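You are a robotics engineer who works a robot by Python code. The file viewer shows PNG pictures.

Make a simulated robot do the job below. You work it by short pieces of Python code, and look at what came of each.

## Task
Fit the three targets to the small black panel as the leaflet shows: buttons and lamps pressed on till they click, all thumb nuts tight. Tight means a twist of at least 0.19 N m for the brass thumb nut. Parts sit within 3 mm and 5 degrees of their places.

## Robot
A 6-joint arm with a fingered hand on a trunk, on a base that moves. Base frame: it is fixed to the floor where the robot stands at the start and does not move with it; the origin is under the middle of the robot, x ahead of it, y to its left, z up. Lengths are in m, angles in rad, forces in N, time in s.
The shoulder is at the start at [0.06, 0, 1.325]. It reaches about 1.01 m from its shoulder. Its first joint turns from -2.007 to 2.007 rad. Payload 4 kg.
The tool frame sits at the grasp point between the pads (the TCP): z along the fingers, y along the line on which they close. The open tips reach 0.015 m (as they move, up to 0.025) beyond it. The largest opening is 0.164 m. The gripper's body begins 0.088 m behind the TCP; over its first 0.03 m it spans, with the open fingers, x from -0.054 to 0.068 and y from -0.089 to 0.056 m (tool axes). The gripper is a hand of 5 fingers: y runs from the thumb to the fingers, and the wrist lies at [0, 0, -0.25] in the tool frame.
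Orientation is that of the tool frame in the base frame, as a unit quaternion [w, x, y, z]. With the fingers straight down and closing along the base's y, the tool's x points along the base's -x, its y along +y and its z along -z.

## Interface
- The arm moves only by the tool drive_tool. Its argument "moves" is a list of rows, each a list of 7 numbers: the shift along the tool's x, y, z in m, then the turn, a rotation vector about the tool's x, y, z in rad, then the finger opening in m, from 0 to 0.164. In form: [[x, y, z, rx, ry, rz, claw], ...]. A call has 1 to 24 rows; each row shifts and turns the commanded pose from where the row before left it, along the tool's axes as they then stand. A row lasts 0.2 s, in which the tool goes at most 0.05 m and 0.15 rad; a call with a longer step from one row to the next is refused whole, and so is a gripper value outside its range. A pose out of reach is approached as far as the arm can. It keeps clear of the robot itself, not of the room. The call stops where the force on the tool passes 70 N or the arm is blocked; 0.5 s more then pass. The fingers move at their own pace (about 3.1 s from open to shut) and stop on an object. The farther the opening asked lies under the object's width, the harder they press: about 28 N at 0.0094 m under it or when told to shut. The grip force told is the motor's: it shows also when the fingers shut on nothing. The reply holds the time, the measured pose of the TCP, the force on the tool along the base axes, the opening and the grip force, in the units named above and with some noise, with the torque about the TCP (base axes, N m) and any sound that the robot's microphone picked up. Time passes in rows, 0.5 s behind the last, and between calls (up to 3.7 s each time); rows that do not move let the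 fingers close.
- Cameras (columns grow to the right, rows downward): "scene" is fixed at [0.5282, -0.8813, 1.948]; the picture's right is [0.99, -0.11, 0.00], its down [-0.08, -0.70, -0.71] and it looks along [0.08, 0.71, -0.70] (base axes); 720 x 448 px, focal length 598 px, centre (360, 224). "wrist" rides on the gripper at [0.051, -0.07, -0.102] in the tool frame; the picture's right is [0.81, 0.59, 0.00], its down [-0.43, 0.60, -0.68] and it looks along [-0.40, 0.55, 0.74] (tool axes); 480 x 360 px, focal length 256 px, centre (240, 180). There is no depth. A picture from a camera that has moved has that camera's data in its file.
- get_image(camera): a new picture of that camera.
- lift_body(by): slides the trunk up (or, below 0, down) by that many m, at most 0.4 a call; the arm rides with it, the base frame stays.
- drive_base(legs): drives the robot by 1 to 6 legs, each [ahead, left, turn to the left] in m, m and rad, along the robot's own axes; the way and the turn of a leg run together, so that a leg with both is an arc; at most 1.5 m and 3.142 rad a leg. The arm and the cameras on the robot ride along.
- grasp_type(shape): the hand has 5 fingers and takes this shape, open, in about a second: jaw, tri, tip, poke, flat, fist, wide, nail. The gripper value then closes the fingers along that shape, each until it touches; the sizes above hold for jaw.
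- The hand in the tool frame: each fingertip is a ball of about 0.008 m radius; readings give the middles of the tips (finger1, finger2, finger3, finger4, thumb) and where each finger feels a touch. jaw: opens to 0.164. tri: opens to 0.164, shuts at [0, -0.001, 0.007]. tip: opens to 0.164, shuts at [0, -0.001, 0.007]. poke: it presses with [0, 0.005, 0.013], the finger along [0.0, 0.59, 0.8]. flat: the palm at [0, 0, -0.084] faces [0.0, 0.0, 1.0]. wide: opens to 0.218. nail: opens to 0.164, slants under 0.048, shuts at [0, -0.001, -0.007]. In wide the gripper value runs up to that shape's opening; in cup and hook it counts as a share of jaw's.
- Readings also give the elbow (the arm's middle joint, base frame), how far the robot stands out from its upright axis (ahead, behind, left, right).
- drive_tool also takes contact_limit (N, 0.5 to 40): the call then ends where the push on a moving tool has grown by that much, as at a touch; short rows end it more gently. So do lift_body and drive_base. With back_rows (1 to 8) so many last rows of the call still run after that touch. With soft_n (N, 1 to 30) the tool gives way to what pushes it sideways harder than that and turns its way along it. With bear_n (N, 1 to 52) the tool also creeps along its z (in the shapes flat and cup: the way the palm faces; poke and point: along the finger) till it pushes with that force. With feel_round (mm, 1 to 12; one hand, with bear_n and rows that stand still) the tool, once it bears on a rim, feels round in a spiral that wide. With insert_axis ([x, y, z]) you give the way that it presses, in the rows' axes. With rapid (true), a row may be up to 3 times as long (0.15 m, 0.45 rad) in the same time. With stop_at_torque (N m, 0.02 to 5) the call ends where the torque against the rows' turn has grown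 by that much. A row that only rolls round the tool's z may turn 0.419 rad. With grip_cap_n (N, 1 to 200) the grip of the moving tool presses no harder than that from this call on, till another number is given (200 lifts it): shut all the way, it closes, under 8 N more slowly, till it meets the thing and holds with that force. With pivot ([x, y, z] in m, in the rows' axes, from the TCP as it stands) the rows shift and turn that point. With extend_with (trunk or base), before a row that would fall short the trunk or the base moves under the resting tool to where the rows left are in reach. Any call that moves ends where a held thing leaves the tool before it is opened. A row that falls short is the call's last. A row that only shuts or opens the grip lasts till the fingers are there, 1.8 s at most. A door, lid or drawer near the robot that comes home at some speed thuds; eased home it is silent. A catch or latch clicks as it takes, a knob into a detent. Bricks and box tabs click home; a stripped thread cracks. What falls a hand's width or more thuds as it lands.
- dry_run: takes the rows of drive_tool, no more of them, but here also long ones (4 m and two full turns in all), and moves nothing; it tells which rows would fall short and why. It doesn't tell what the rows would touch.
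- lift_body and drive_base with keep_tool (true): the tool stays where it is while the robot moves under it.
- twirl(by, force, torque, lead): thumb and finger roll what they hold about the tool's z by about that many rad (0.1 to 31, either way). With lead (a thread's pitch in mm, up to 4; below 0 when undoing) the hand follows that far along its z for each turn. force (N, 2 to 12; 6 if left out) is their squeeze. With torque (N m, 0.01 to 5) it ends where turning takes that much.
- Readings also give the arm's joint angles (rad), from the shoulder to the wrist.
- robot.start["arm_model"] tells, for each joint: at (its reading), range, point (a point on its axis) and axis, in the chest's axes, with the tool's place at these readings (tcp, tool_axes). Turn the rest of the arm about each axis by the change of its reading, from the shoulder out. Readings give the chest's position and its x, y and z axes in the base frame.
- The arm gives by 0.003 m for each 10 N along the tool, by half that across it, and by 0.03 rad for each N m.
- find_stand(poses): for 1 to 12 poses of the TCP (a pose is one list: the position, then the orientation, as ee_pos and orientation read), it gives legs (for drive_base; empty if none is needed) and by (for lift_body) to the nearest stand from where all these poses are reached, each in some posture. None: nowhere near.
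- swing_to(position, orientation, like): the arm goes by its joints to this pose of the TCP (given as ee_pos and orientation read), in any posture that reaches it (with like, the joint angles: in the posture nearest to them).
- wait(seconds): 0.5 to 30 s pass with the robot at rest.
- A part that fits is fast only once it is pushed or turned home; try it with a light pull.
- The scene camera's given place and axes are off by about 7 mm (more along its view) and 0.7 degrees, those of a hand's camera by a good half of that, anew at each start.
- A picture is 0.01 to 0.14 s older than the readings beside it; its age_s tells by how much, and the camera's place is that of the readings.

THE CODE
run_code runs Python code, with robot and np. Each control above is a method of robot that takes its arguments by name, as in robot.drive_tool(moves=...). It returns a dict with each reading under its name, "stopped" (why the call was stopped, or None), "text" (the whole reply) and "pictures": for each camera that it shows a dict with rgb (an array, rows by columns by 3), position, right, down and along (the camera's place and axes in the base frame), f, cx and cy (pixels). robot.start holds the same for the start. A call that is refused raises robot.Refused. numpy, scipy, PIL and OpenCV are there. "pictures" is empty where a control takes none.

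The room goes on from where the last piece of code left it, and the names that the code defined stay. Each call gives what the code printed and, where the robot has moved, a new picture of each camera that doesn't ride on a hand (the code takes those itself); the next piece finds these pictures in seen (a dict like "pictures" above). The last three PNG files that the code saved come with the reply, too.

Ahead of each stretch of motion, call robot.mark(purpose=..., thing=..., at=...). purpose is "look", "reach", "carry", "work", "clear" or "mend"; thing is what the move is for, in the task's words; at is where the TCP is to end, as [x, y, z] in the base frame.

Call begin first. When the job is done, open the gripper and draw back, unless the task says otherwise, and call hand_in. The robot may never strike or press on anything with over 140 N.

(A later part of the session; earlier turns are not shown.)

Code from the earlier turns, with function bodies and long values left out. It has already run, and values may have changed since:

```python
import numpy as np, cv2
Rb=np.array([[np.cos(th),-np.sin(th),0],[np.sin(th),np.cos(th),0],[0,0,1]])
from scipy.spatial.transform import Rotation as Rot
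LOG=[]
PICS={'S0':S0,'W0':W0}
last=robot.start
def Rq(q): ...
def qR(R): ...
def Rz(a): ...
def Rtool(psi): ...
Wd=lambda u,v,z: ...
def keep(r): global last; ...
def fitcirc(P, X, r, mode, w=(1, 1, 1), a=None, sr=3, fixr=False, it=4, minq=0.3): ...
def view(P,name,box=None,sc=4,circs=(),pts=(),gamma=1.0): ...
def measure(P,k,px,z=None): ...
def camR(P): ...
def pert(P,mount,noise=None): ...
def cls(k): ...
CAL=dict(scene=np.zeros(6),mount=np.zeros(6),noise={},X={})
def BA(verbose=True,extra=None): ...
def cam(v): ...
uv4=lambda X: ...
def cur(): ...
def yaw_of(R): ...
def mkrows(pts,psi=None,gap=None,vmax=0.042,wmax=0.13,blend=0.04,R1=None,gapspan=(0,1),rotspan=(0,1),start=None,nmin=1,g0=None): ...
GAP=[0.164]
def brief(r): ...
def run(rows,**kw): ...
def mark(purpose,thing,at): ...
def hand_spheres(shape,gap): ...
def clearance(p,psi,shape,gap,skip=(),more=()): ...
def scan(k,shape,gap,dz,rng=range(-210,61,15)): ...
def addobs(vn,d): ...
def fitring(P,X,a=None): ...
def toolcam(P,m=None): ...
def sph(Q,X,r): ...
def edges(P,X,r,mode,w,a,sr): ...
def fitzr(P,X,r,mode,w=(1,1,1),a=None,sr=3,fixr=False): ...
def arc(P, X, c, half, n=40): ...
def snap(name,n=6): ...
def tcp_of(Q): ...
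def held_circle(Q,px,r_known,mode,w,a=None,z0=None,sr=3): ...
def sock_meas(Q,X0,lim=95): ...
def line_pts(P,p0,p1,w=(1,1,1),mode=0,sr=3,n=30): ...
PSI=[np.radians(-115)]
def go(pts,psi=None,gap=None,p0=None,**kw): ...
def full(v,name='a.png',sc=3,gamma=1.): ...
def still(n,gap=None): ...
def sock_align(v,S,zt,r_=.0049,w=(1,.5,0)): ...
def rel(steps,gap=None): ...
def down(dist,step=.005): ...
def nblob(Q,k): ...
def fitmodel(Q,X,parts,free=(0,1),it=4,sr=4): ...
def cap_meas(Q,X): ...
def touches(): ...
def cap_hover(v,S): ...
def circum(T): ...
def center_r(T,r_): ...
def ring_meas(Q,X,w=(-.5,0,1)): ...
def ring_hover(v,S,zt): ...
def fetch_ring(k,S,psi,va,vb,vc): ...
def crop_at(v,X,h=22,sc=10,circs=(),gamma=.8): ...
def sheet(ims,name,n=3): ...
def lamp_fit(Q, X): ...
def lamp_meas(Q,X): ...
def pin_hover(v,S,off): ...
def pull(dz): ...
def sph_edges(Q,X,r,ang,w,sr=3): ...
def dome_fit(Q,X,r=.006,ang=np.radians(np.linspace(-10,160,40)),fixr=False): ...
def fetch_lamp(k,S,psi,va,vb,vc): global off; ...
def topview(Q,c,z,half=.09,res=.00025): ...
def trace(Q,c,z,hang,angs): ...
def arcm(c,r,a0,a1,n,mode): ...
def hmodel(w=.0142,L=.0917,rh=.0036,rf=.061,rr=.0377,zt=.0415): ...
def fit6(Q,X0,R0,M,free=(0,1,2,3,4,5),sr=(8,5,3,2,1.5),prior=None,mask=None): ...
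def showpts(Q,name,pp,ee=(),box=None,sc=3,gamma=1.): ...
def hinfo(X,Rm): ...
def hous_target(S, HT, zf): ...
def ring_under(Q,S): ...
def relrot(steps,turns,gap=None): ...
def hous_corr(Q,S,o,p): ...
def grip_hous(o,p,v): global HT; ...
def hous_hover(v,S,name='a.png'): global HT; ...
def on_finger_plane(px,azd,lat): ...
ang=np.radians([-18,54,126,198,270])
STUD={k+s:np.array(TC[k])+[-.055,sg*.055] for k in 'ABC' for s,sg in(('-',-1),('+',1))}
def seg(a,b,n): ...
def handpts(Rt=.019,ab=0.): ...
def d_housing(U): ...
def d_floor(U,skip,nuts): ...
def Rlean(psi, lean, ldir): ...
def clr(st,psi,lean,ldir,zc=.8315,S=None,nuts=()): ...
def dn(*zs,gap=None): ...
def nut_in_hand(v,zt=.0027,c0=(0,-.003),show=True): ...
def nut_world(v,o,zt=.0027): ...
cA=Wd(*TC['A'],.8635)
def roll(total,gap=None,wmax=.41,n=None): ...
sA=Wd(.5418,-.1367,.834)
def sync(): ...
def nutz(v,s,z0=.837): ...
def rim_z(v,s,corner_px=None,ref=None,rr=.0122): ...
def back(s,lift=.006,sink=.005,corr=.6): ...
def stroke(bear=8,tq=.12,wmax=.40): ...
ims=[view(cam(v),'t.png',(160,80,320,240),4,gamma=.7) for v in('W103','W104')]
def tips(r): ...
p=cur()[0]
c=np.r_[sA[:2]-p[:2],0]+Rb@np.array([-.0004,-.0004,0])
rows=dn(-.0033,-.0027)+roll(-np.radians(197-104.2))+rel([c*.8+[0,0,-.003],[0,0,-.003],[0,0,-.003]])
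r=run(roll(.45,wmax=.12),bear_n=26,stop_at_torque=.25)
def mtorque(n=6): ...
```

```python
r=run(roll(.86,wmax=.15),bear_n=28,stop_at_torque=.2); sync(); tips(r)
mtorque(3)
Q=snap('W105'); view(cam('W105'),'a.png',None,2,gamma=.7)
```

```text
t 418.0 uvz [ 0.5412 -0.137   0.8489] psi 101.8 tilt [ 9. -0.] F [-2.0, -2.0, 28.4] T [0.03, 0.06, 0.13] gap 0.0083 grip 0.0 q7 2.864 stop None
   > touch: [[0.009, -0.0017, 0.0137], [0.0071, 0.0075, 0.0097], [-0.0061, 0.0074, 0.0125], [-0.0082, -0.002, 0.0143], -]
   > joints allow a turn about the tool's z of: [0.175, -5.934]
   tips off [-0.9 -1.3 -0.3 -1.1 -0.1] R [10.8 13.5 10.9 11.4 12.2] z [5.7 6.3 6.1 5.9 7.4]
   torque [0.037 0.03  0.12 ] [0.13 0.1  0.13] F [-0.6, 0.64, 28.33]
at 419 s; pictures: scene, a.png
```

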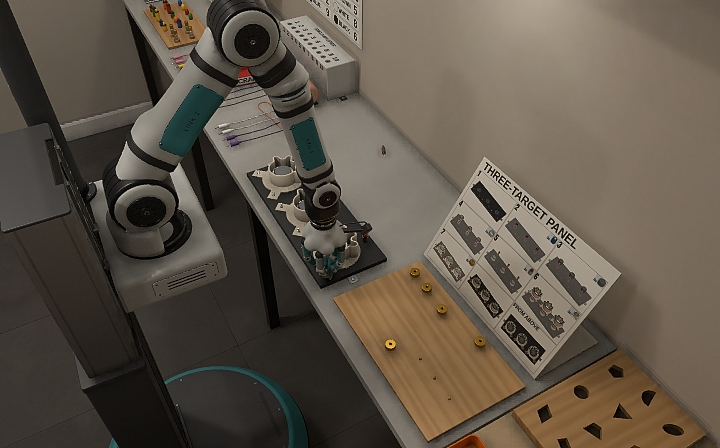

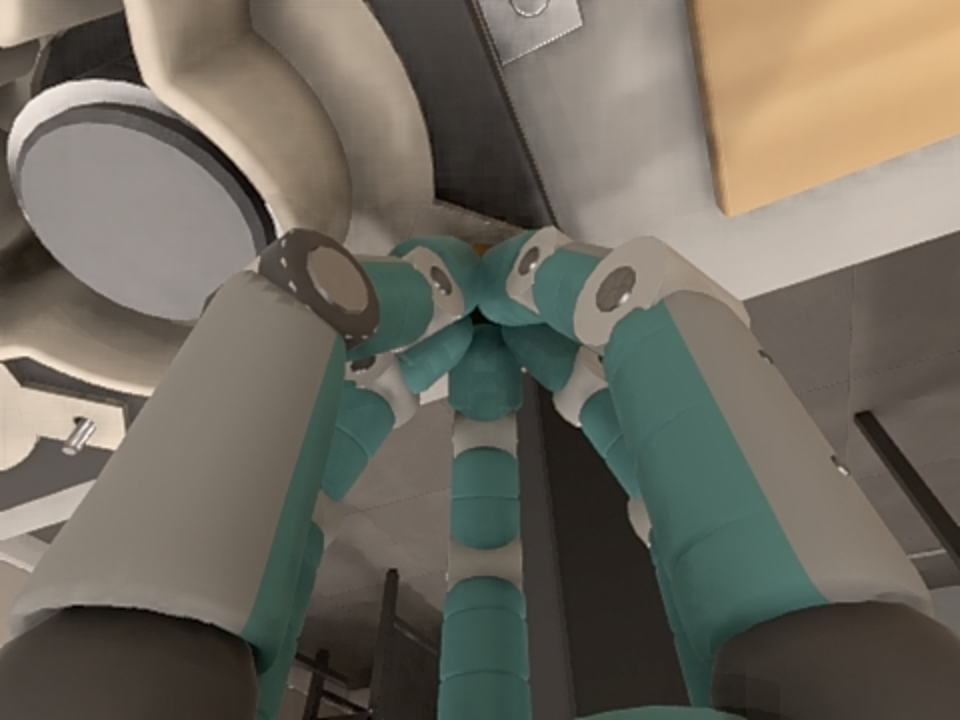

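```python
def jawpts(Rt=.017,rl=.009):
    S=[]
    for a in np.radians([-90,-18,54,126,198]):
        dR=Rt-.017
        pl=seg((Rt+.002,.004),(.033+dR*.85,-.012),8)+seg((.033+dR*.85,-.012),(.049+dR*.5,-.042),14)+seg((.049+dR*.5,-.042),(.043,-.094),6)
        for R_,z in pl: S.append([R_*np.cos(a),R_*np.sin(a),z,rl if z<-.003 else .0085,0])
    return np.array(S)
def clrj(st,R,zc,S,nuts=()):
    U=(S[:,:3]-[0,0,.0065])@R.T+np.r_[STUD[st],zc]
    return (d_housing(U)-S[:,3]).min(),(d_floor(U,st,nuts)-S[:,3]).min()
SJ=jawpts(); SO=jawpts(.021)
for st,base,lds in[('A-',-45,(205,225)),('B+',-63,(135,150,165))]:
  for lean in[0,6,10,14]:
    for ld in lds[:1] if lean==0 else lds:
        zc=.8322-.012*np.sin(np.radians(lean))*.8
        ps=np.arange(base-36,base+37,1)
        c=np.array([clrj(st,Rlean(p,lean,ld),zc,SJ) for p in ps]); co=np.array([clrj(st,Rlean(p,lean,ld),zc,SO) for p in ps])
        ok=ps[c[:,0]>0]; oko=ps[co[:,0]>0]
        print(st,'lean',lean,'dir',ld,'zc %.4f'%zc,'closed',(ok.min(),ok.max()) if len(ok) else None,'open',(oko.min(),oko.max()) if len(oko) else None,'worst %.1f'%(c[:,0].min()*1e3),'floor %.1f'%(c[:,1].min()*1e3))
```

```text
A- lean 0 dir 205 zc 0.8322 closed (np.int64(-49), np.int64(-41)) open (np.int64(-47), np.int64(-43)) worst -9.4 floor 4.7
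A- lean 6 dir 205 zc 0.8312 closed (np.int64(-57), np.int64(-34)) open (np.int64(-53), np.int64(-38)) worst -5.9 floor 1.7
A- lean 6 dir 225 zc 0.8312 closed (np.int64(-57), np.int64(-33)) open (np.int64(-53), np.int64(-37)) worst -5.6 floor 1.7
A- lean 10 dir 205 zc 0.8305 closed (np.int64(-63), np.int64(-28)) open (np.int64(-58), np.int64(-34)) worst -3.1 floor -0.3
A- lean 10 dir 225 zc 0.8305 closed (np.int64(-64), np.int64(-26)) open (np.int64(-58), np.int64(-32)) worst -2.7 floor -0.3
A- lean 14 dir 205 zc 0.8299 closed (np.int64(-74), np.int64(-18)) open (np.int64(-64), np.int64(-28)) worst -0.6 floor -2.3
A- lean 14 dir 225 zc 0.8299 closed (np.int64(-81), np.int64(-9)) open (np.int64(-65), np.int64(-25)) worst 0.0 floor -2.3
B+ lean 0 dir 135 zc 0.8322 closed None open None worst -9.4 floor 4.7
B+ lean 6 dir 135 zc 0.8312 closed (np.int64(-75), np.int64(-51)) open (np.int64(-71), np.int64(-55)) worst -5.6 floor 1.7
B+ lean 6 dir 150 zc 0.8312 closed (np.int64(-74), np.int64(-51)) open (np.int64(-71), np.int64(-55)) worst -5.8 floor 1.7
B+ lean 6 dir 165 zc 0.8312 closed (np.int64(-73), np.int64(-52)) open (np.int64(-69), np.int64(-55)) worst -6.2 floor 1.7
B+ lean 10 dir 135 zc 0.8305 closed (np.int64(-82), np.int64(-44)) open (np.int64(-76), np.int64(-50)) worst -2.7 floor -0.3
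B+ lean 10 dir 150 zc 0.8305 closed (np.int64(-81), np.int64(-45)) open (np.int64(-75), np.int64(-50)) worst -2.9 floor -0.3
B+ lean 10 dir 165 zc 0.8305 closed (np.int64(-78), np.int64(-46)) open (np.int64(-73), np.int64(-50)) worst -3.7 floor -0.3
B+ lean 14 dir 135 zc 0.8299 closed (np.int64(-99), np.int64(-27)) open (np.int64(-83), np.int64(-43)) worst 0.0 floor -2.3
B+ lean 14 dir 150 zc 0.8299 closed (np.int64(-92), np.int64(-32)) open (np.int64(-81), np.int64(-43)) worst -0.3 floor -2.3
B+ lean 14 dir 165 zc 0.8299 closed (np.int64(-86), np.int64(-38)) open (np.int64(-78), np.int64(-45)) worst -1.3 floor -2.3
at 419 s; pictures: none, as the robot has not moved
```

```python
def Rbase(psi,lean,ld): return Rb@Rlean(psi,lean,ld)
print(np.abs(Rbase(30,0,0)-Rtool(np.radians(30))).max())
def rows_between(p0,R0,poses,gap):
    rows=[]; p,R=np.array(p0),R0
    for i,(pn,Rn) in enumerate(poses):
        g=gap[i] if hasattr(gap,'__len__') else gap
        rows.append([*map(float,R.T@(pn-p)),*map(float,Rot.from_matrix(R.T@Rn).as_rotvec()),float(g)]); p,R=np.array(pn),Rn
    return rows
def tcp_for(s,zc,R): return np.r_[s[:2],zc]-R@np.array([0,0,.0065])
for zc in[.846,.842,.838,.834,.831]:
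    print(zc,[round(clrj('A-',Rlean(-34,9,225),zc,jawpts(Rt))[0]*1e3,1) for Rt in(.012,.017,.021,.023)])
mark('reach','thumb nut',tcp_for(sA,.831,Rbase(182,9,225)))
rows=dn(-.006,-.006,-.003)+roll(-np.radians(182-18-101.8),wmax=.35)
R0=Rtool(PSI[0]); ps0=np.degrees(PSI[0]); print(ps0)
R1=Rbase(182,9,225)
poses=[(np.zeros(3),Rbase(ps0+(182-ps0)*t,9*t,225)) for t in(.34,.68,.9,1)]
rows+=rows_between(np.zeros(3),R0,poses,.007)
r=run(rows); RC=R1; tips(r)
print('to go',(tcp_for(sA,.831,R1)-cur()[0])@Rb, np.degrees(Rot.from_matrix(R1@cur()[1].T).as_rotvec()))
```

```text
1.1102230246251565e-16
0.846 [np.float64(8.9), np.float64(6.0), np.float64(3.9), np.float64(2.9)]
0.842 [np.float64(7.9), np.float64(5.0), np.float64(2.7), np.float64(1.5)]
0.838 [np.float64(6.8), np.float64(4.1), np.float64(1.9), np.float64(0.9)]
0.834 [np.float64(5.7), np.float64(3.2), np.float64(1.2), np.float64(0.2)]
0.831 [np.float64(5.0), np.float64(2.6), np.float64(0.7), np.float64(-0.3)]
163.95786656780743
t 422.4 uvz [ 0.5414 -0.1344  0.8537] psi -178.6 tilt [ 61. 148.] F [-0.9, 0.0, -1.3] T [0.01, 0.01, -0.01] gap 0.0075 grip 0.0 q7 0.265 stop None
   > joints allow a turn about the tool's z of: [2.793, -3.316]
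   tips off [-0.6  1.1  0.3  0.6  0. ] R [12.5 12.1 12.9 13.9 10.8] z [7.4 7.3 8.  7.3 5.4]
to go [-0.00033253 -0.003007   -0.01628003] [-0.19172154  0.12396519  0.28026101]
at 422 s; pictures: scene
```

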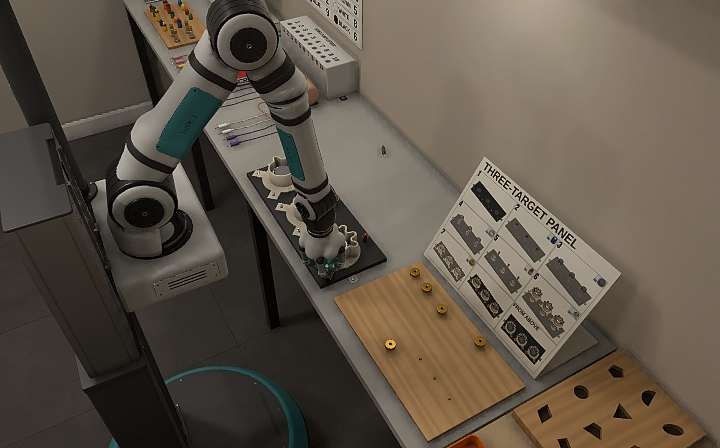

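```python
def relR(steps,gap): return [[*map(float,RC.T@np.array(s,float)),0.,0.,0.,float(gap)] for s in steps]
d=tcp_for(sA,.8312,RC)-cur()[0]; dl=d*[1,1,0]; dz=d*[0,0,1]
rows=relR([dl*.5,dl*.4+dz*.1,dl*.1+dz*.25,dz*.3,dz*.22,dz*.13],.028)
r=run(rows,contact_limit=8); tips(r)
print('to go',(tcp_for(sA,.8312,RC)-cur()[0])@Rb)
Q=snap('W106'); Q=cam('W106'); view(Q,'a.png',None,2,gamma=.7,circs=[(cA,.039),(sA+[0,0,.001],.012)])
crop_at('W106',sA,h=45,sc=8,circs=[(sA+[0,0,.001],.012),(sA+[0,0,.001],.0035)],gamma=.7)
```

```text
t 424.2 uvz [ 0.5409 -0.1391  0.8365] psi -178.6 tilt [ 61. 148.] F [-1.0, -0.5, -0.7] T [0.05, 0.02, -0.03] gap 0.0282 grip 0.1 q7 -0.002 stop None
   > joints allow a turn about the tool's z of: [3.142, -2.967]
   tips off [-0.1  0.2 -0.4  0.2  0.1] R [21.8 21.1 22.5 22.3 22.1] z [6.2 6.8 5.5 6.2 5.8]
to go [0.00014198 0.0016818  0.00111997]
at 424 s; pictures: scene, a.png, t.png
```

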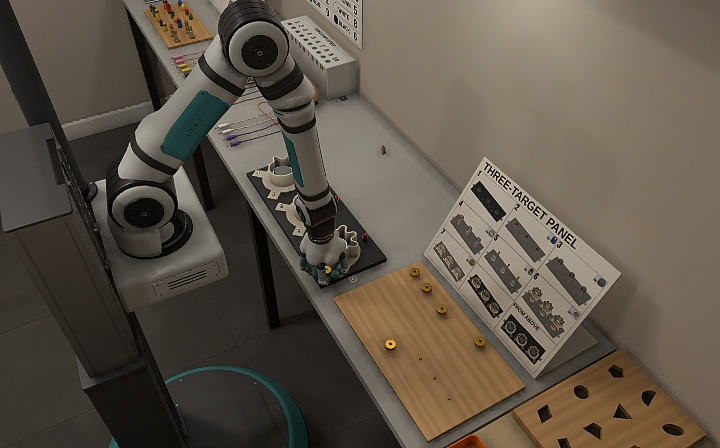

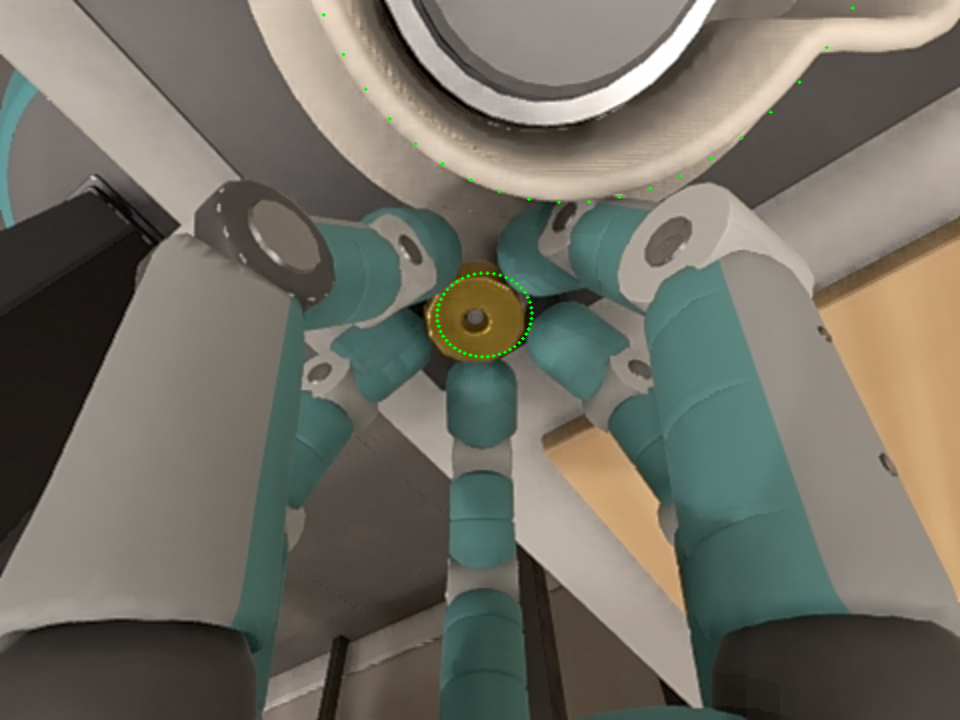

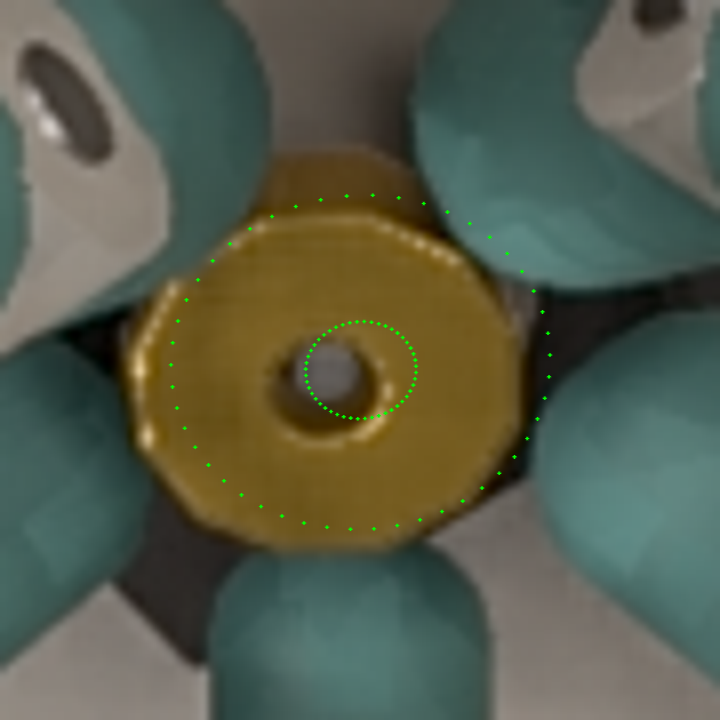

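```python
def campose(v):
    Q=cam(v); T=toolcam(PICS[v])
    Mq=np.array([Q['right'],Q['down'],Q['along']]).T; Mt=np.array([T['right'],T['down'],T['along']]).T
    R=Mq@Mt.T; return np.array(Q['position'])-R@np.array(T['position']),R
def nutfit(v,X0,ztop=.835):
    Q=cam(v); best=None
    for du in(-.002,0,.002):
        for dv in(-.002,0,.002):
            try: o=fitcirc(Q,np.r_[X0[:2]+[du,dv],ztop],.0118,0,w=(1,.5,-1.5),sr=3,fixr=True)
            except Exception as e: continue
            sc=o['rms']/max(o['n'],1)
            if best is None or sc<best[0]: best=(sc,o)
    return best[1]
o=nutfit('W106',sA); p_,R_=campose('W106'); print(uv4(o['X']),o['rms'],o['n'])
crop_at('W106',sA,h=45,sc=8,circs=[(o['X'],.0118),(o['X'],.0035),(o['X']-[0,0,.002],.002,(255,0,0))],gamma=.7)
e=tcp_for(o['X'],.8312,R_)-p_; print('err',e@Rb)
```

```text
[ 0.5396 -0.1374  0.835 ] 0.3129745191824507 45
err [-0.00115973  0.00057987  0.00107422]
at 424 s; pictures: t.png
```

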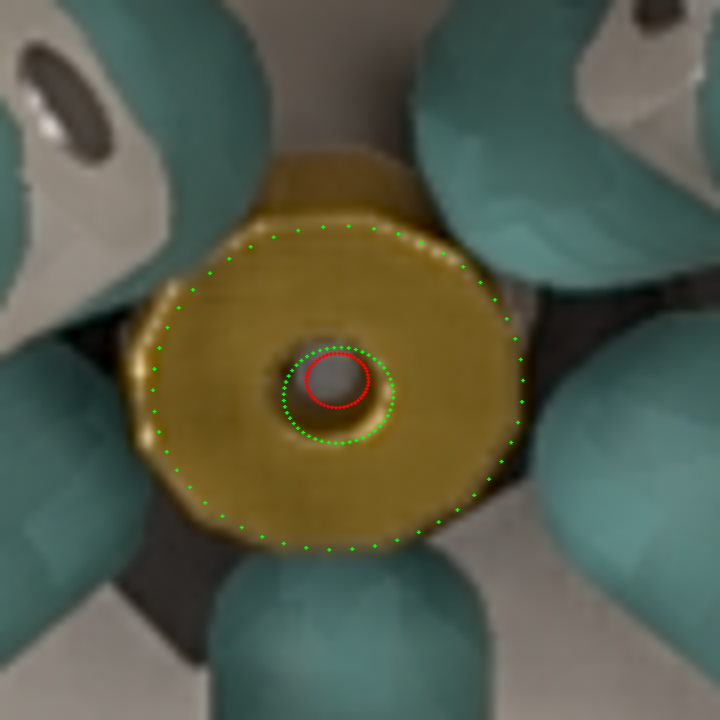

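```python
mark('work','thumb nut',tcp_for(sA,.8312,RC))
e=Rb@np.array([-.0015,.0010,.0008])
r=run(relR([e],.028)+still(1,0.)+still(1,0.)); tips(r)
Q=snap('W107')
def turn_rows(deg,step=3.5):
    n=int(np.ceil(abs(deg)/step)); c=np.zeros(3)
    p0=tcp_for(c,0,RC); poses=[]
    for i in range(1,n+1):
        R=Rz(-np.radians(deg)*i/n)@RC; poses.append((tcp_for(c,0,R),R))
    return rows_between(p0,RC,poses,GAP[0])
T0=np.array(r['torque'])
r=run(turn_rows(28),stop_at_torque=.26); tips(r); RC=Rz(np.radians(-28))@RC
mtorque(3)
Q=snap('W108')
ims=[crop_at(v,sA,h=45,sc=7,gamma=.7) for v in('W107','W108')]; sheet(ims,'a.png',2)
view(cam('W108'),'b.png',None,2,gamma=.7,circs=[(cA,.039)])
```

```text
t 425.3 uvz [ 0.5396 -0.1371  0.8384] psi -178.6 tilt [ 61. 148.] F [0.1, 0.8, -0.6] T [-0.02, 0.0, -0.03] gap 0.0196 grip 20.0 q7 -0.007 stop None
   > mean force: [0.45, 0.75, 0.57]
   > touch: [[0.0147, -0.004, 0.0053], [0.008, 0.0103, 0.0063], [-0.0063, 0.0091, 0.0061], [-0.0097, -0.0053, 0.006], [-0.0009, -0.0126, 0.0057]]
   > joints allow a turn about the tool's z of: [3.142, -2.967]
   tips off [-0.4  0.1  1.   0.4  0.7] R [20.  17.  16.  14.7 18.9] z [5.7 6.1 5.8 6.  5.7]
t 427.8 uvz [ 0.5387 -0.1362  0.8369] psi 160.9 tilt [104. 108.] F [-2.5, 1.4, -0.1] T [-0.05, -0.05, 0.29] gap 0.0197 grip 28.1 q7 -0.154 stop stopped in row 7: the torque grew by the amount asked; the commanded pose is now the measured one
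   > touch: [[0.0138, -0.003, 0.0063], [0.0085, 0.0105, 0.0078], [-0.0062, 0.0086, 0.0067], [-0.0088, -0.0038, 0.0062], [-0.0003, -0.0124, 0.0055]]
   > joints allow a turn about the tool's z of: [3.316, -2.967]
   > stopped in row 7: the torque grew by the amount asked; the commanded pose is now the measured one
   tips off [-0.4 -0.8  0.1 -0.2 -0.7] R [19.5 16.9 14.4 14.3 17.4] z [5.9 6.6 4.7 6.3 6.4]
   torque [-0.057 -0.08   0.213] [0.29 0.21 0.14] F [-0.68, -1.45, 0.16]
at 429 s; pictures: scene, t.png, a.png, b.png
```

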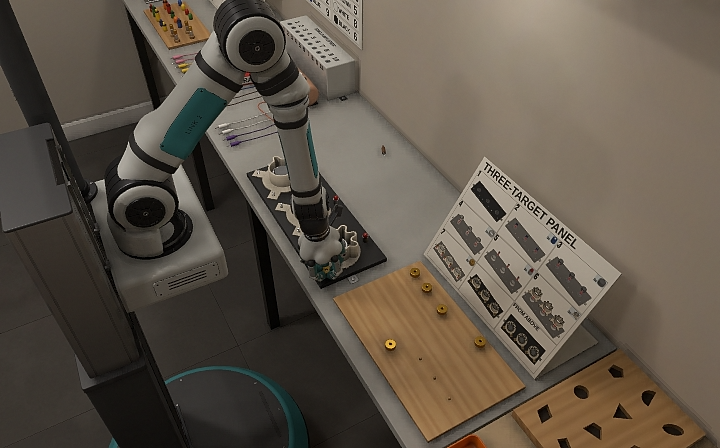

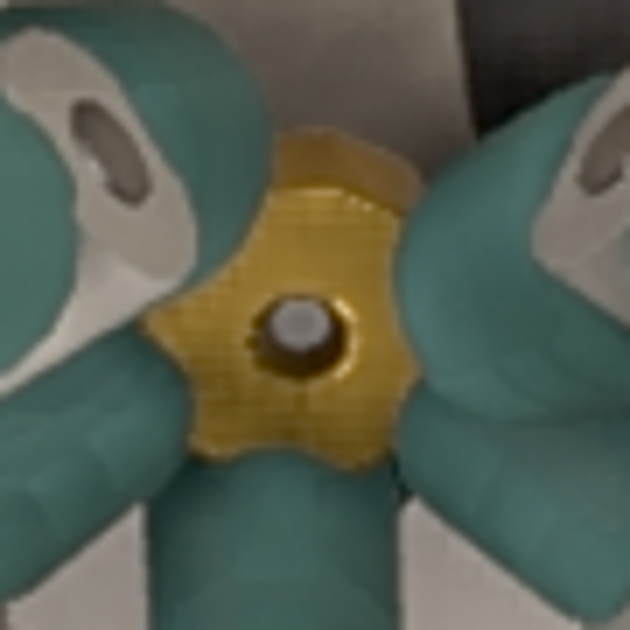

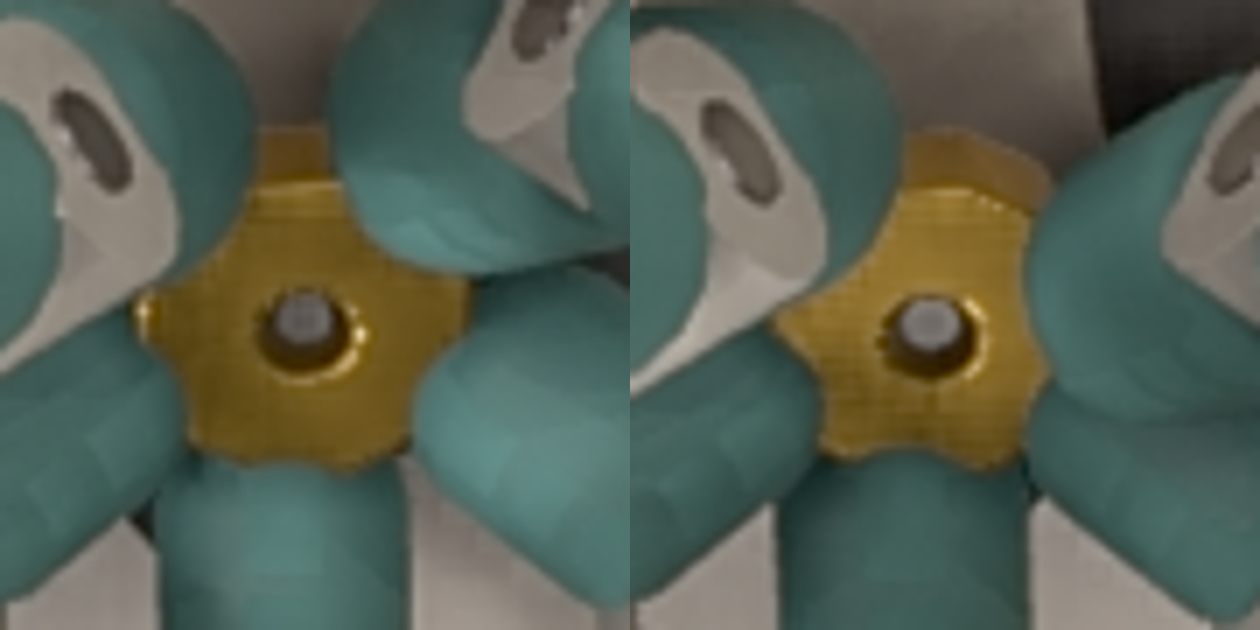

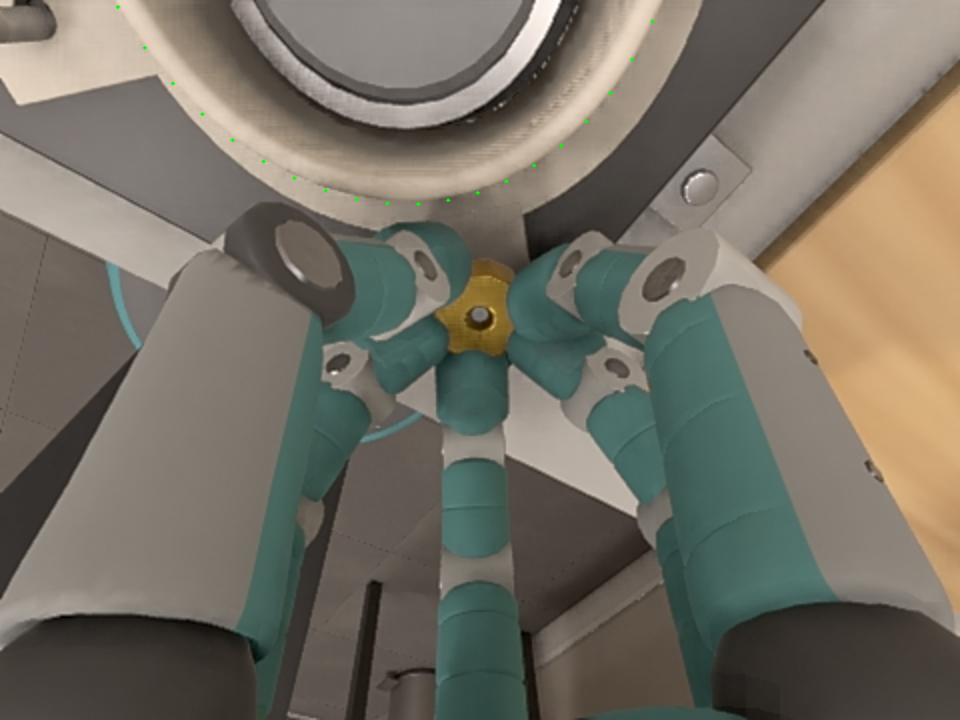

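```python
for L in LOG[-5:]:
    print(L['clock'],L['torque'],L['grasp_force'],L['finger_gap'],np.degrees(yaw_of(Rq(L['orientation']))).round(1)); tips(L); print('   ',[l for l in L['text'].split('\n') if l.startswith(('touch','heard'))])
def nut_top(v,c,z=.835,half=.018):
    Q=cam(v); I=topview(Q,uv4(c)[:2],z,half=half,res=.00008); I=(255*(I/255.)**.6).astype(np.uint8); return I
ims=[nut_top(v,nutfit(v,sA)['X']) for v in('W106','W107','W108')]
for I in ims:
    for a in np.radians(np.arange(0,360,30)):
        n=I.shape[0]/2; cv2.line(I,(int(n-165*np.sin(a)),int(n-165*np.cos(a))),(int(n-185*np.sin(a)),int(n-185*np.cos(a))),(0,255,0),1)
sheet(ims,'a.png',3)
```

```text
425.3 [-0.02, 0.0, -0.03] 20.0 0.0196 -178.6
   tips off [-0.4  0.1  1.   0.4  0.7] R [20.  17.  16.  14.7 18.9] z [5.7 6.1 5.8 6.  5.7]
    ['touch: [[0.0147, -0.004, 0.0053], [0.008, 0.0103, 0.0063], [-0.0063, 0.0091, 0.0061], [-0.0097, -0.0053, 0.006], [-0.0009, -0.0126, 0.0057]]']
427.8 [-0.05, -0.05, 0.29] 28.1 0.0197 160.9
   tips off [-0.4 -0.8  0.1 -0.2 -0.7] R [19.5 16.9 14.4 14.3 17.4] z [5.9 6.6 4.7 6.3 6.4]
    ['touch: [[0.0138, -0.003, 0.0063], [0.0085, 0.0105, 0.0078], [-0.0062, 0.0086, 0.0067], [-0.0088, -0.0038, 0.0062], [-0.0003, -0.0124, 0.0055]]']
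428.3 [-0.1, -0.03, 0.29] 27.8 0.0197 161.0
   tips off [10.7  2.2  3.4  1.3 -0.7] R [13.5 15.1 14.8 15.5 17.4] z [3.2 6.  5.3 6.1 6.4]
    ['touch: [[0.0114, 0.0061, 0.0047], [0.0077, 0.01, 0.006], [-0.0067, 0.0075, 0.0061], [-0.0095, -0.0054, 0.007], [-0.0009, -0.0133, 0.0058]]']
428.8 [-0.05, -0.08, 0.21] 28.3 0.0193 160.9
   tips off [ 9.3  2.2  3.4  2.  -0.1] R [13.4 15.1 14.8 15.2 17.6] z [3.6 6.  5.3 6.  6.6]
    ['touch: [[0.012, 0.0053, 0.0059], [0.0059, 0.0099, 0.0065], [-0.007, 0.0082, 0.006], [-0.01, -0.0064, 0.0068], [-0.0012, -0.012, 0.0061]]']
429.3 [-0.02, -0.13, 0.14] 27.5 0.0188 160.6
   tips off [ 9.1  0.7  3.4  0.5 -0.1] R [13.8 15.6 14.8 16.7 17.6] z [2.3 5.8 5.3 6.1 6.6]
    ['touch: [[0.0119, 0.004, 0.0058], [0.0059, 0.0102, 0.0061], [-0.0063, 0.0078, 0.0062], [-0.0095, -0.0055, 0.0069], [-0.0011, -0.0137, 0.0059]]']
at 429 s; pictures: a.png
```

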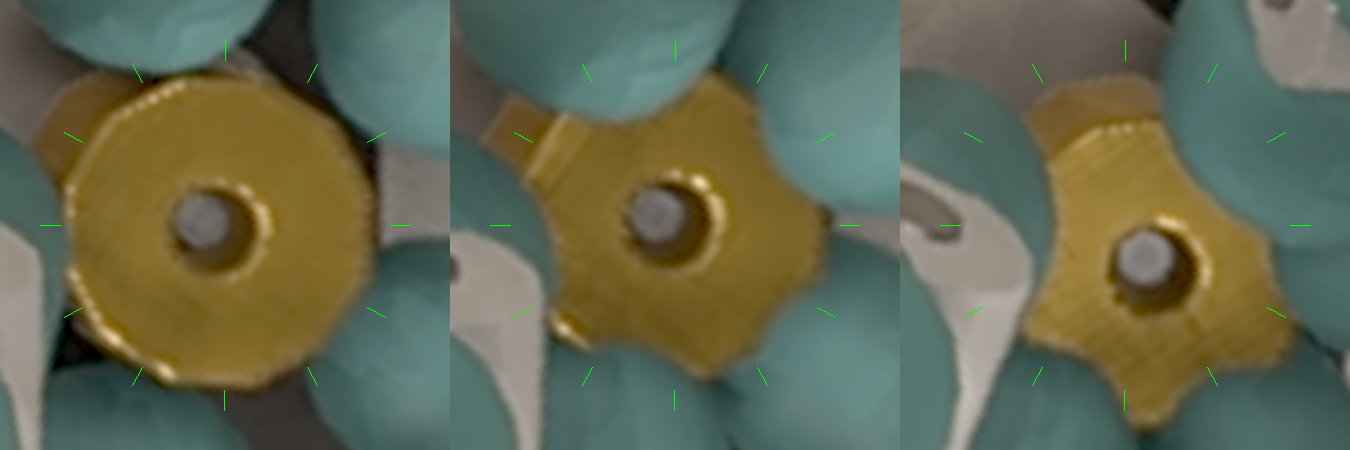

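```python
SH=np.array([.1923,-.1084])
def q1_at(X): d=uv4(X)[:2]-SH; return -.0285-np.arctan2(d[1],d[0])
def psiu():
    q=last['joint angles']; est=-(q[6]+q[4])-q[0]-1.599; y=yaw_of(cur()[1])
    return y+2*np.pi*np.round((est-y)/(2*np.pi))
def path_rows(p0,R0,psi0,pts,psi1,R1,gap,vmax=.042,wmax=.14,blend=.04,rot0=0.,rot1=1.,nmin=1,gaps=None):
    W=[np.array(p0)]+[np.array(p,float) for p in pts]; D=[W[0]]
    for i in range(1,len(W)-1):
        a,b,c=W[i-1],W[i],W[i+1]; la,lc=np.linalg.norm(b-a),np.linalg.norm(c-b)
        ra=min(blend,la*(.5 if i>1 else .45)); rc=min(blend,lc*(.5 if i<len(W)-2 else .8))
        s=b+(a-b)/la*ra; e=b+(c-b)/lc*rc
        for t in np.linspace(0,1,15): D.append((1-t)**2*s+2*t*(1-t)*b+t*t*e)
    D.append(W[-1]); D=np.array(D); L=np.r_[0,np.cumsum(np.linalg.norm(np.diff(D,axis=0),axis=1)+1e-9)]
    dpsi=psi1-psi0; tilt=Rot.from_matrix((Rz(dpsi)@R0).T@R1).as_rotvec()
    for N in range(nmin,200):
        w=np.minimum(1,np.minimum((np.arange(N)+.8)/3.5,(N-np.arange(N)-.4)/4.2)); s=np.cumsum(w)/w.sum()
        Ps=np.stack([np.interp(s*L[-1],L,D[:,i]) for i in range(3)],1)
        i0=int(np.searchsorted(s*L[-1],rot0)); i1=int(np.searchsorted(s*L[-1],L[-1]-rot1,side='right')); i1=min(max(i1,i0+1),N)
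        wr=np.zeros(N); k=np.arange(i1-i0); wr[i0:i1]=np.minimum(1,np.minimum((k+1)/2.,(i1-i0-k)/2.)); sr=np.cumsum(wr)/wr.sum()
        poses=[(Ps[i],Rz(dpsi*sr[i])@R0@Rot.from_rotvec(tilt*sr[i]).as_matrix()) for i in range(N)]
        g=[gap if (gaps is None or s[i]*L[-1]>gaps[1]) else gaps[0] for i in range(N)]
        rows=rows_between(p0,R0,poses,g); A_=np.array(rows)
        if np.linalg.norm(A_[:,:3],axis=1).max()<=vmax and np.linalg.norm(A_[:,3:6],axis=1).max()<=wmax: break
    return rows,poses
def minclear(poses,Rt):
    S=jawpts(Rt); m=1
    for p,R in poses:
        U=(S[:,:3]@R.T+p)@Rb; m=min(m,(d_housing(U)-S[:,3]).min())
    return round(m*1e3,1)
def to_nut(k,psi,run_it=True):
    global RC
    p,R=cur(); X=CAL['X'][k]; tgt=np.r_[X[:2],.832]; ps=np.radians(psi)
    rows,poses=path_rows(p,R,psiu(),[p+[0,0,.062],tgt+[0,0,.062],tgt+[0,0,.016]],ps,Rtool(ps),.04,rot0=.025,rot1=.0,gaps=(.028,.05),blend=.05)
    rows=rows+dn(.005,.004,.002,gap=.04)
    print(len(rows),'rows; clearance',minclear(poses,.022),'q7 end',-ps-q1_at(X)-1.599)
    if not run_it: return rows
    mark('clear','thumb nut',p+[0,0,.03]); r=run(still(1,.028))
    mark('reach','thumb nut',tgt); r=run(rows); PSI[0]=ps; RC=Rtool(ps); return r
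print(np.degrees(psiu()),last['joint angles'])
rows=to_nut('n2',-70,False); print(robot.dry_run(moves=rows[:24])['text'])
```

```text
-199.3666127200687 [0.108, 0.614, 0.0, 2.424, 1.927, 0.084, -0.157]
23 rows; clearance 2.3 q7 end -0.9944680595567681
every row is in reach
fingertips at the last pose, as now bent (base frame): [[0.67, -0.123, 0.832], [0.682, -0.123, 0.829], [0.692, -0.139, 0.83], [0.683, -0.153, 0.829], [0.664, -0.15, 0.828]]
at 429 s; pictures: scene
```

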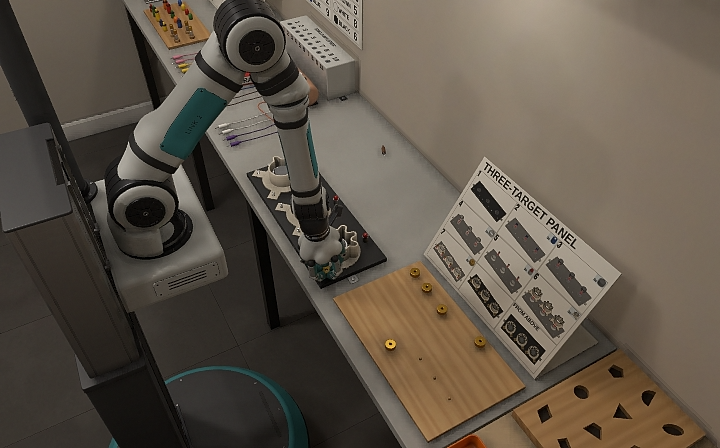

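```python
r=to_nut('n2',-70); tips(r); print(r['joint angles'])
Q=snap('W109'); Q=cam('W109'); X=CAL['X']['n2']
o=fitcirc(Q,X,.0033,-1,sr=4); print(uv4(o['X']),uv4(X),o['r'],o['rms'],o['n'])
view(Q,'a.png',None,2,circs=[(o['X'],.012),(o['X'],.0033)],gamma=.8)
```

```text
23 rows; clearance 2.3 q7 end -0.9944680595567681
t 430.8 uvz [ 0.5391 -0.1372  0.8364] psi 160.4 tilt [104. 109.] F [-0.3, 0.1, 1.0] T [0.01, -0.02, -0.02] gap 0.0284 grip 0.1 q7 -0.148 stop None
   > mean force: [-0.05, -0.76, 1.02]
   > touch: [[0.0125, 0.0018, 0.005], -, -, -, -]
   > joints allow a turn about the tool's z of: [3.316, -2.967]
t 436.6 uvz [ 0.5694 -0.3913  0.8347] psi -70.1 tilt [-3.  8.] F [-0.8, -0.1, -0.2] T [0.01, 0.02, 0.01] gap 0.0406 grip 0.0 q7 -1.009 stop None
   > joints allow a turn about the tool's z of: [4.014, -1.92]
   tips off [-0.6 -0.6 -0.3  0.1  0. ] R [27.9 26.5 27.8 27.7 27.6] z [6.2 5.8 5.6 6.  5.9]
[0.618, 0.778, 0.0, 1.955, 0.017, 0.412, -1.009]
[ 0.5703 -0.393   0.8288] [ 0.5703 -0.3932  0.8288] 0.003249770967680091 0.09905391830527265 72
at 437 s; pictures: scene, a.png
```

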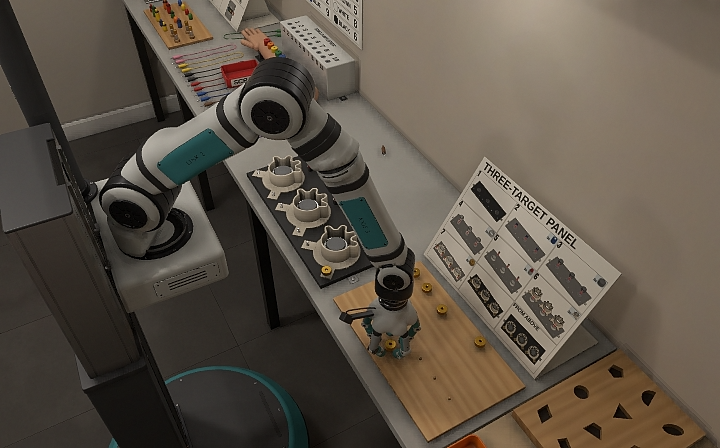

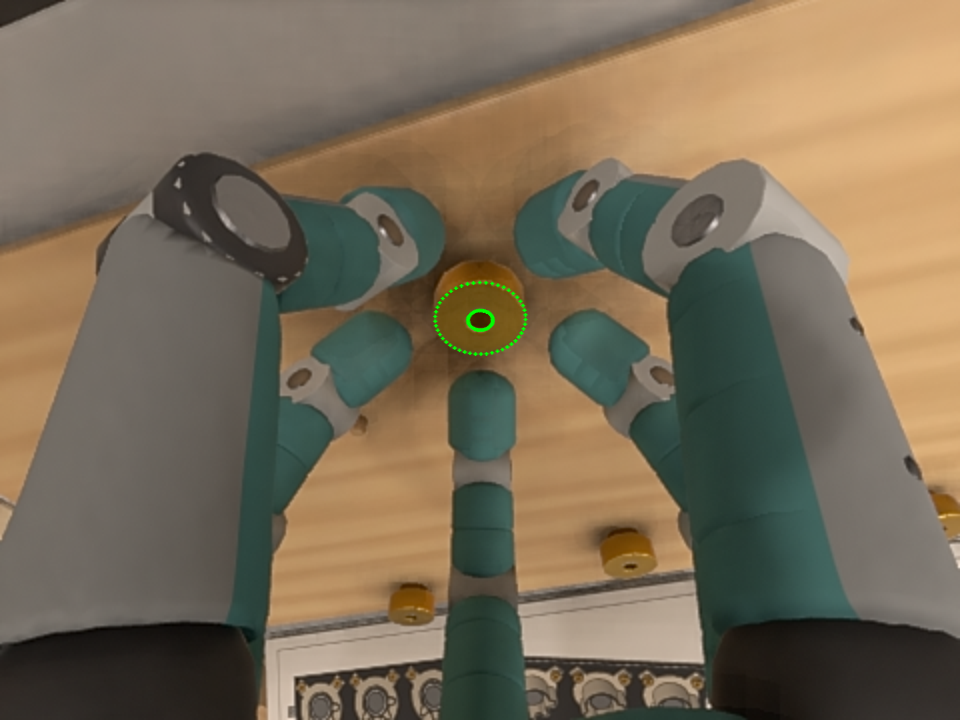

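```python
def grip_nut(v,k,z=.8322):
    Q=cam(v); o=fitcirc(Q,CAL['X'][k],.0033,-1,sr=4); p_,R_=campose(v)
    d=np.r_[o['X'][:2],z]-p_; print('corr',(d@Rb*1e3).round(1),'fit',o['rms'],o['n'])
    r=run(rel([d*.6,d*.4],gap=.03)+still(1,0.)+still(2,0.),grip_cap_n=10); tips(r); return r
r=grip_nut('W109','n2')
Q=snap('W110'); o1=nut_in_hand('W110',zt=.003,c0=(0,0)); print(o1['X'],o1['r'],o1['rms'],o1['n'])
crop_at('W110',CAL['X']['n2'],h=50,sc=8)
for st,b in[('A+',81),('B-',99)]:
    for zc in(.8385,.8355):
        print(st,zc,[(p,round(clrj(st,Rlean(p,0,0),zc,jawpts(.017))[0]*1e3,1),round(clrj(st,Rlean(p,0,0),zc,jawpts(.021))[0]*1e3,1)) for p in range(b-6,b+7,3)])
```

```text
corr [ 1.9 -1.3 -2.9] fit 0.09905391830527265 72
t 438.6 uvz [ 0.5709 -0.3915  0.8315] psi -70.1 tilt [-4.  6.] F [0.5, -0.6, -0.9] T [0.0, 0.03, -0.04] gap 0.0194 grip 10.1 q7 -1.009 stop None
   > mean force: [0.02, 0.08, 0.1]
   > touch: [[0.011, -0.0041, 0.006], [0.0063, 0.0108, 0.0059], [-0.0077, 0.0101, 0.0059], [-0.012, -0.0027, 0.0063], [-0.0003, -0.0114, 0.0056]]
   > joints allow a turn about the tool's z of: [4.014, -1.92]
   tips off [-0.5 -0.1 -0.6 -0.3  0.3] R [17.2 18.6 16.6 16.9 16.1] z [6.8 5.3 6.  6.  6.2]
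[-0.0011501   0.00117945  0.003     ] 0.0032771056501897113 0.10393837701964988 72
A+ 0.8385 [(75, np.float64(1.2), np.float64(-0.5)), (78, np.float64(1.6), np.float64(-0.9)), (81, np.float64(1.4), np.float64(-1.2)), (84, np.float64(1.4), np.float64(-1.1)), (87, np.float64(1.2), np.float64(-0.7))]
A+ 0.8355 [(75, np.float64(0.3), np.float64(-1.8)), (78, np.float64(0.2), np.float64(-2.2)), (81, np.float64(-0.0), np.float64(-2.5)), (84, np.float64(0.0), np.float64(-2.4)), (87, np.float64(0.3), np.float64(-1.9))]
B- 0.8385 [(93, np.float64(1.2), np.float64(-0.5)), (96, np.float64(2.7), np.float64(1.2)), (99, np.float64(4.4), np.float64(3.1)), (102, np.float64(2.7), np.float64(1.2)), (105, np.float64(1.2), np.float64(-0.5))]
B- 0.8355 [(93, np.float64(0.3), np.float64(-1.3)), (96, np.float64(1.9), np.float64(0.5)), (99, np.float64(3.7), np.float64(2.5)), (102, np.float64(1.9), np.float64(0.5)), (105, np.float64(0.3), np.float64(-1.3))]
at 439 s; pictures: scene, t.png
```

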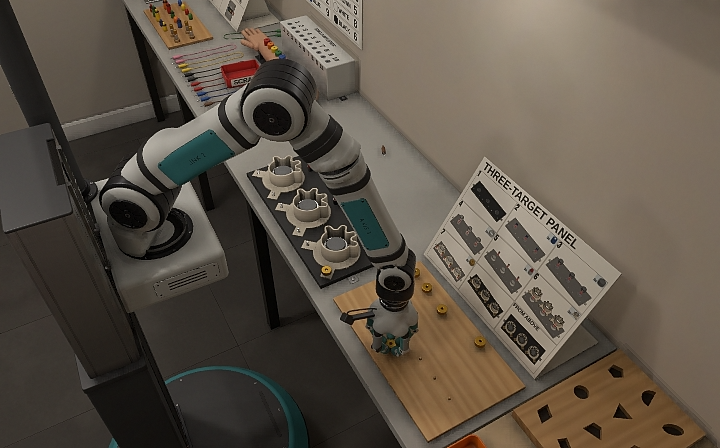

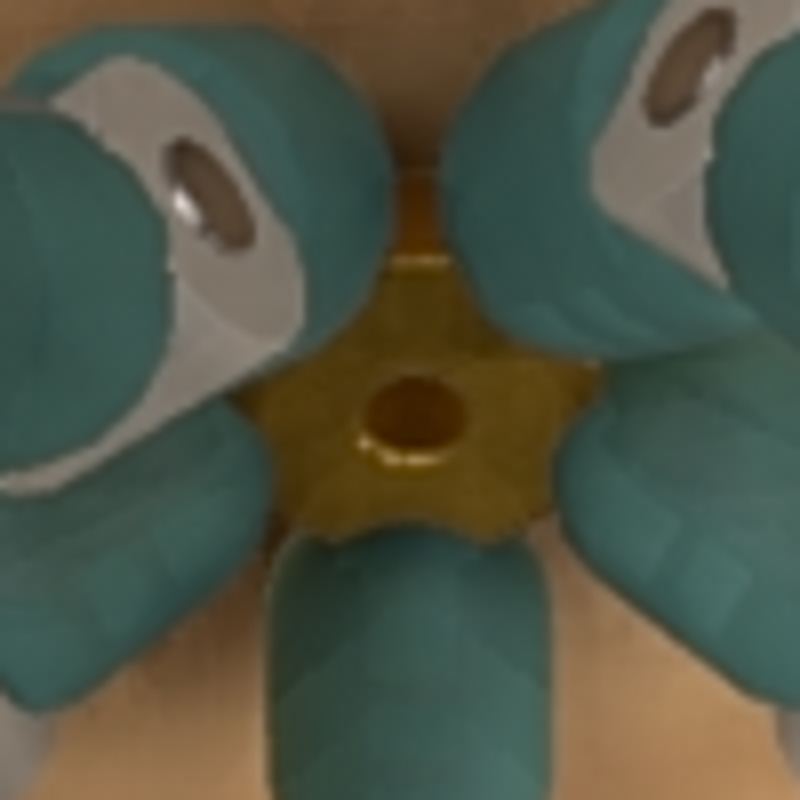

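```python
def carry(st,psi,off):
    global RC
    p,R=cur(); ps=np.radians(psi); s=Wd(*STUD[st],.834); o=Rtool(ps)@np.r_[off[:2],0]
    tgt=np.r_[s[:2]-o[:2],.8415]
    rows,poses=path_rows(p,Rtool(PSI[0]),PSI[0],[np.r_[p[:2],.905],np.r_[tgt[:2],.915],np.r_[tgt[:2],.891]],ps,Rtool(ps),GAP[0],rot0=.015,rot1=.0,blend=.06)
    print(len(rows),'rows; clearance',minclear([(a-[0,0,.005],b) for a,b in poses],.017),'q7 end',-ps-q1_at(s)-1.599)
    mark('carry','thumb nut',tgt)
    r=run(rows+dn(.005,.003,.002)); PSI[0]=ps; RC=Rtool(ps); tips(r); return s
print(np.degrees(PSI[0]),np.degrees(psiu()))
s2=carry('A+',78,np.array([-.0009,.0009]))
Q=snap('W111'); Q=cam('W111')
o1=nut_in_hand('W111',zt=.003,c0=(0,0)); print(o1['X'],o1['r'],o1['rms'],o1['n'])
view(Q,'a.png',None,2,circs=[(s2,.002),(s2-[0,0,.0127],.003),(cA,.039)],gamma=.8)
crop_at('W111',s2,h=22,sc=16,circs=[(s2,.002),(s2-[0,0,.0127],.003,(255,0,0))])
```

```text
-70.0 -70.08916013343882
21 rows; clearance 20.6 q7 end -2.7021720339815656
t 444.4 uvz [ 0.5436 -0.0295  0.8829] psi 77.9 tilt [-5.  7.] F [1.1, 0.2, -0.1] T [-0.02, -0.02, 0.01] gap 0.0193 grip 10.1 q7 -2.744 stop None
   > touch: [[0.0112, -0.0048, 0.006], [0.0058, 0.0106, 0.0057], [-0.0066, 0.0104, 0.0058], [-0.012, -0.0027, 0.0055], [0.0008, -0.0113, 0.0061]]
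   > joints allow a turn about the tool's z of: [5.76, -0.175]
   tips off [-0.5  1.2 -0.6 -0.3  0.3] R [17.2 17.6 16.6 16.9 16.1] z [6.8 5.8 6.  6.  6.2]
[-0.00140565  0.00116813  0.003     ] 0.003751574517755846 0.11073842583612992 72
at 444 s; pictures: scene, a.png, t.png
```

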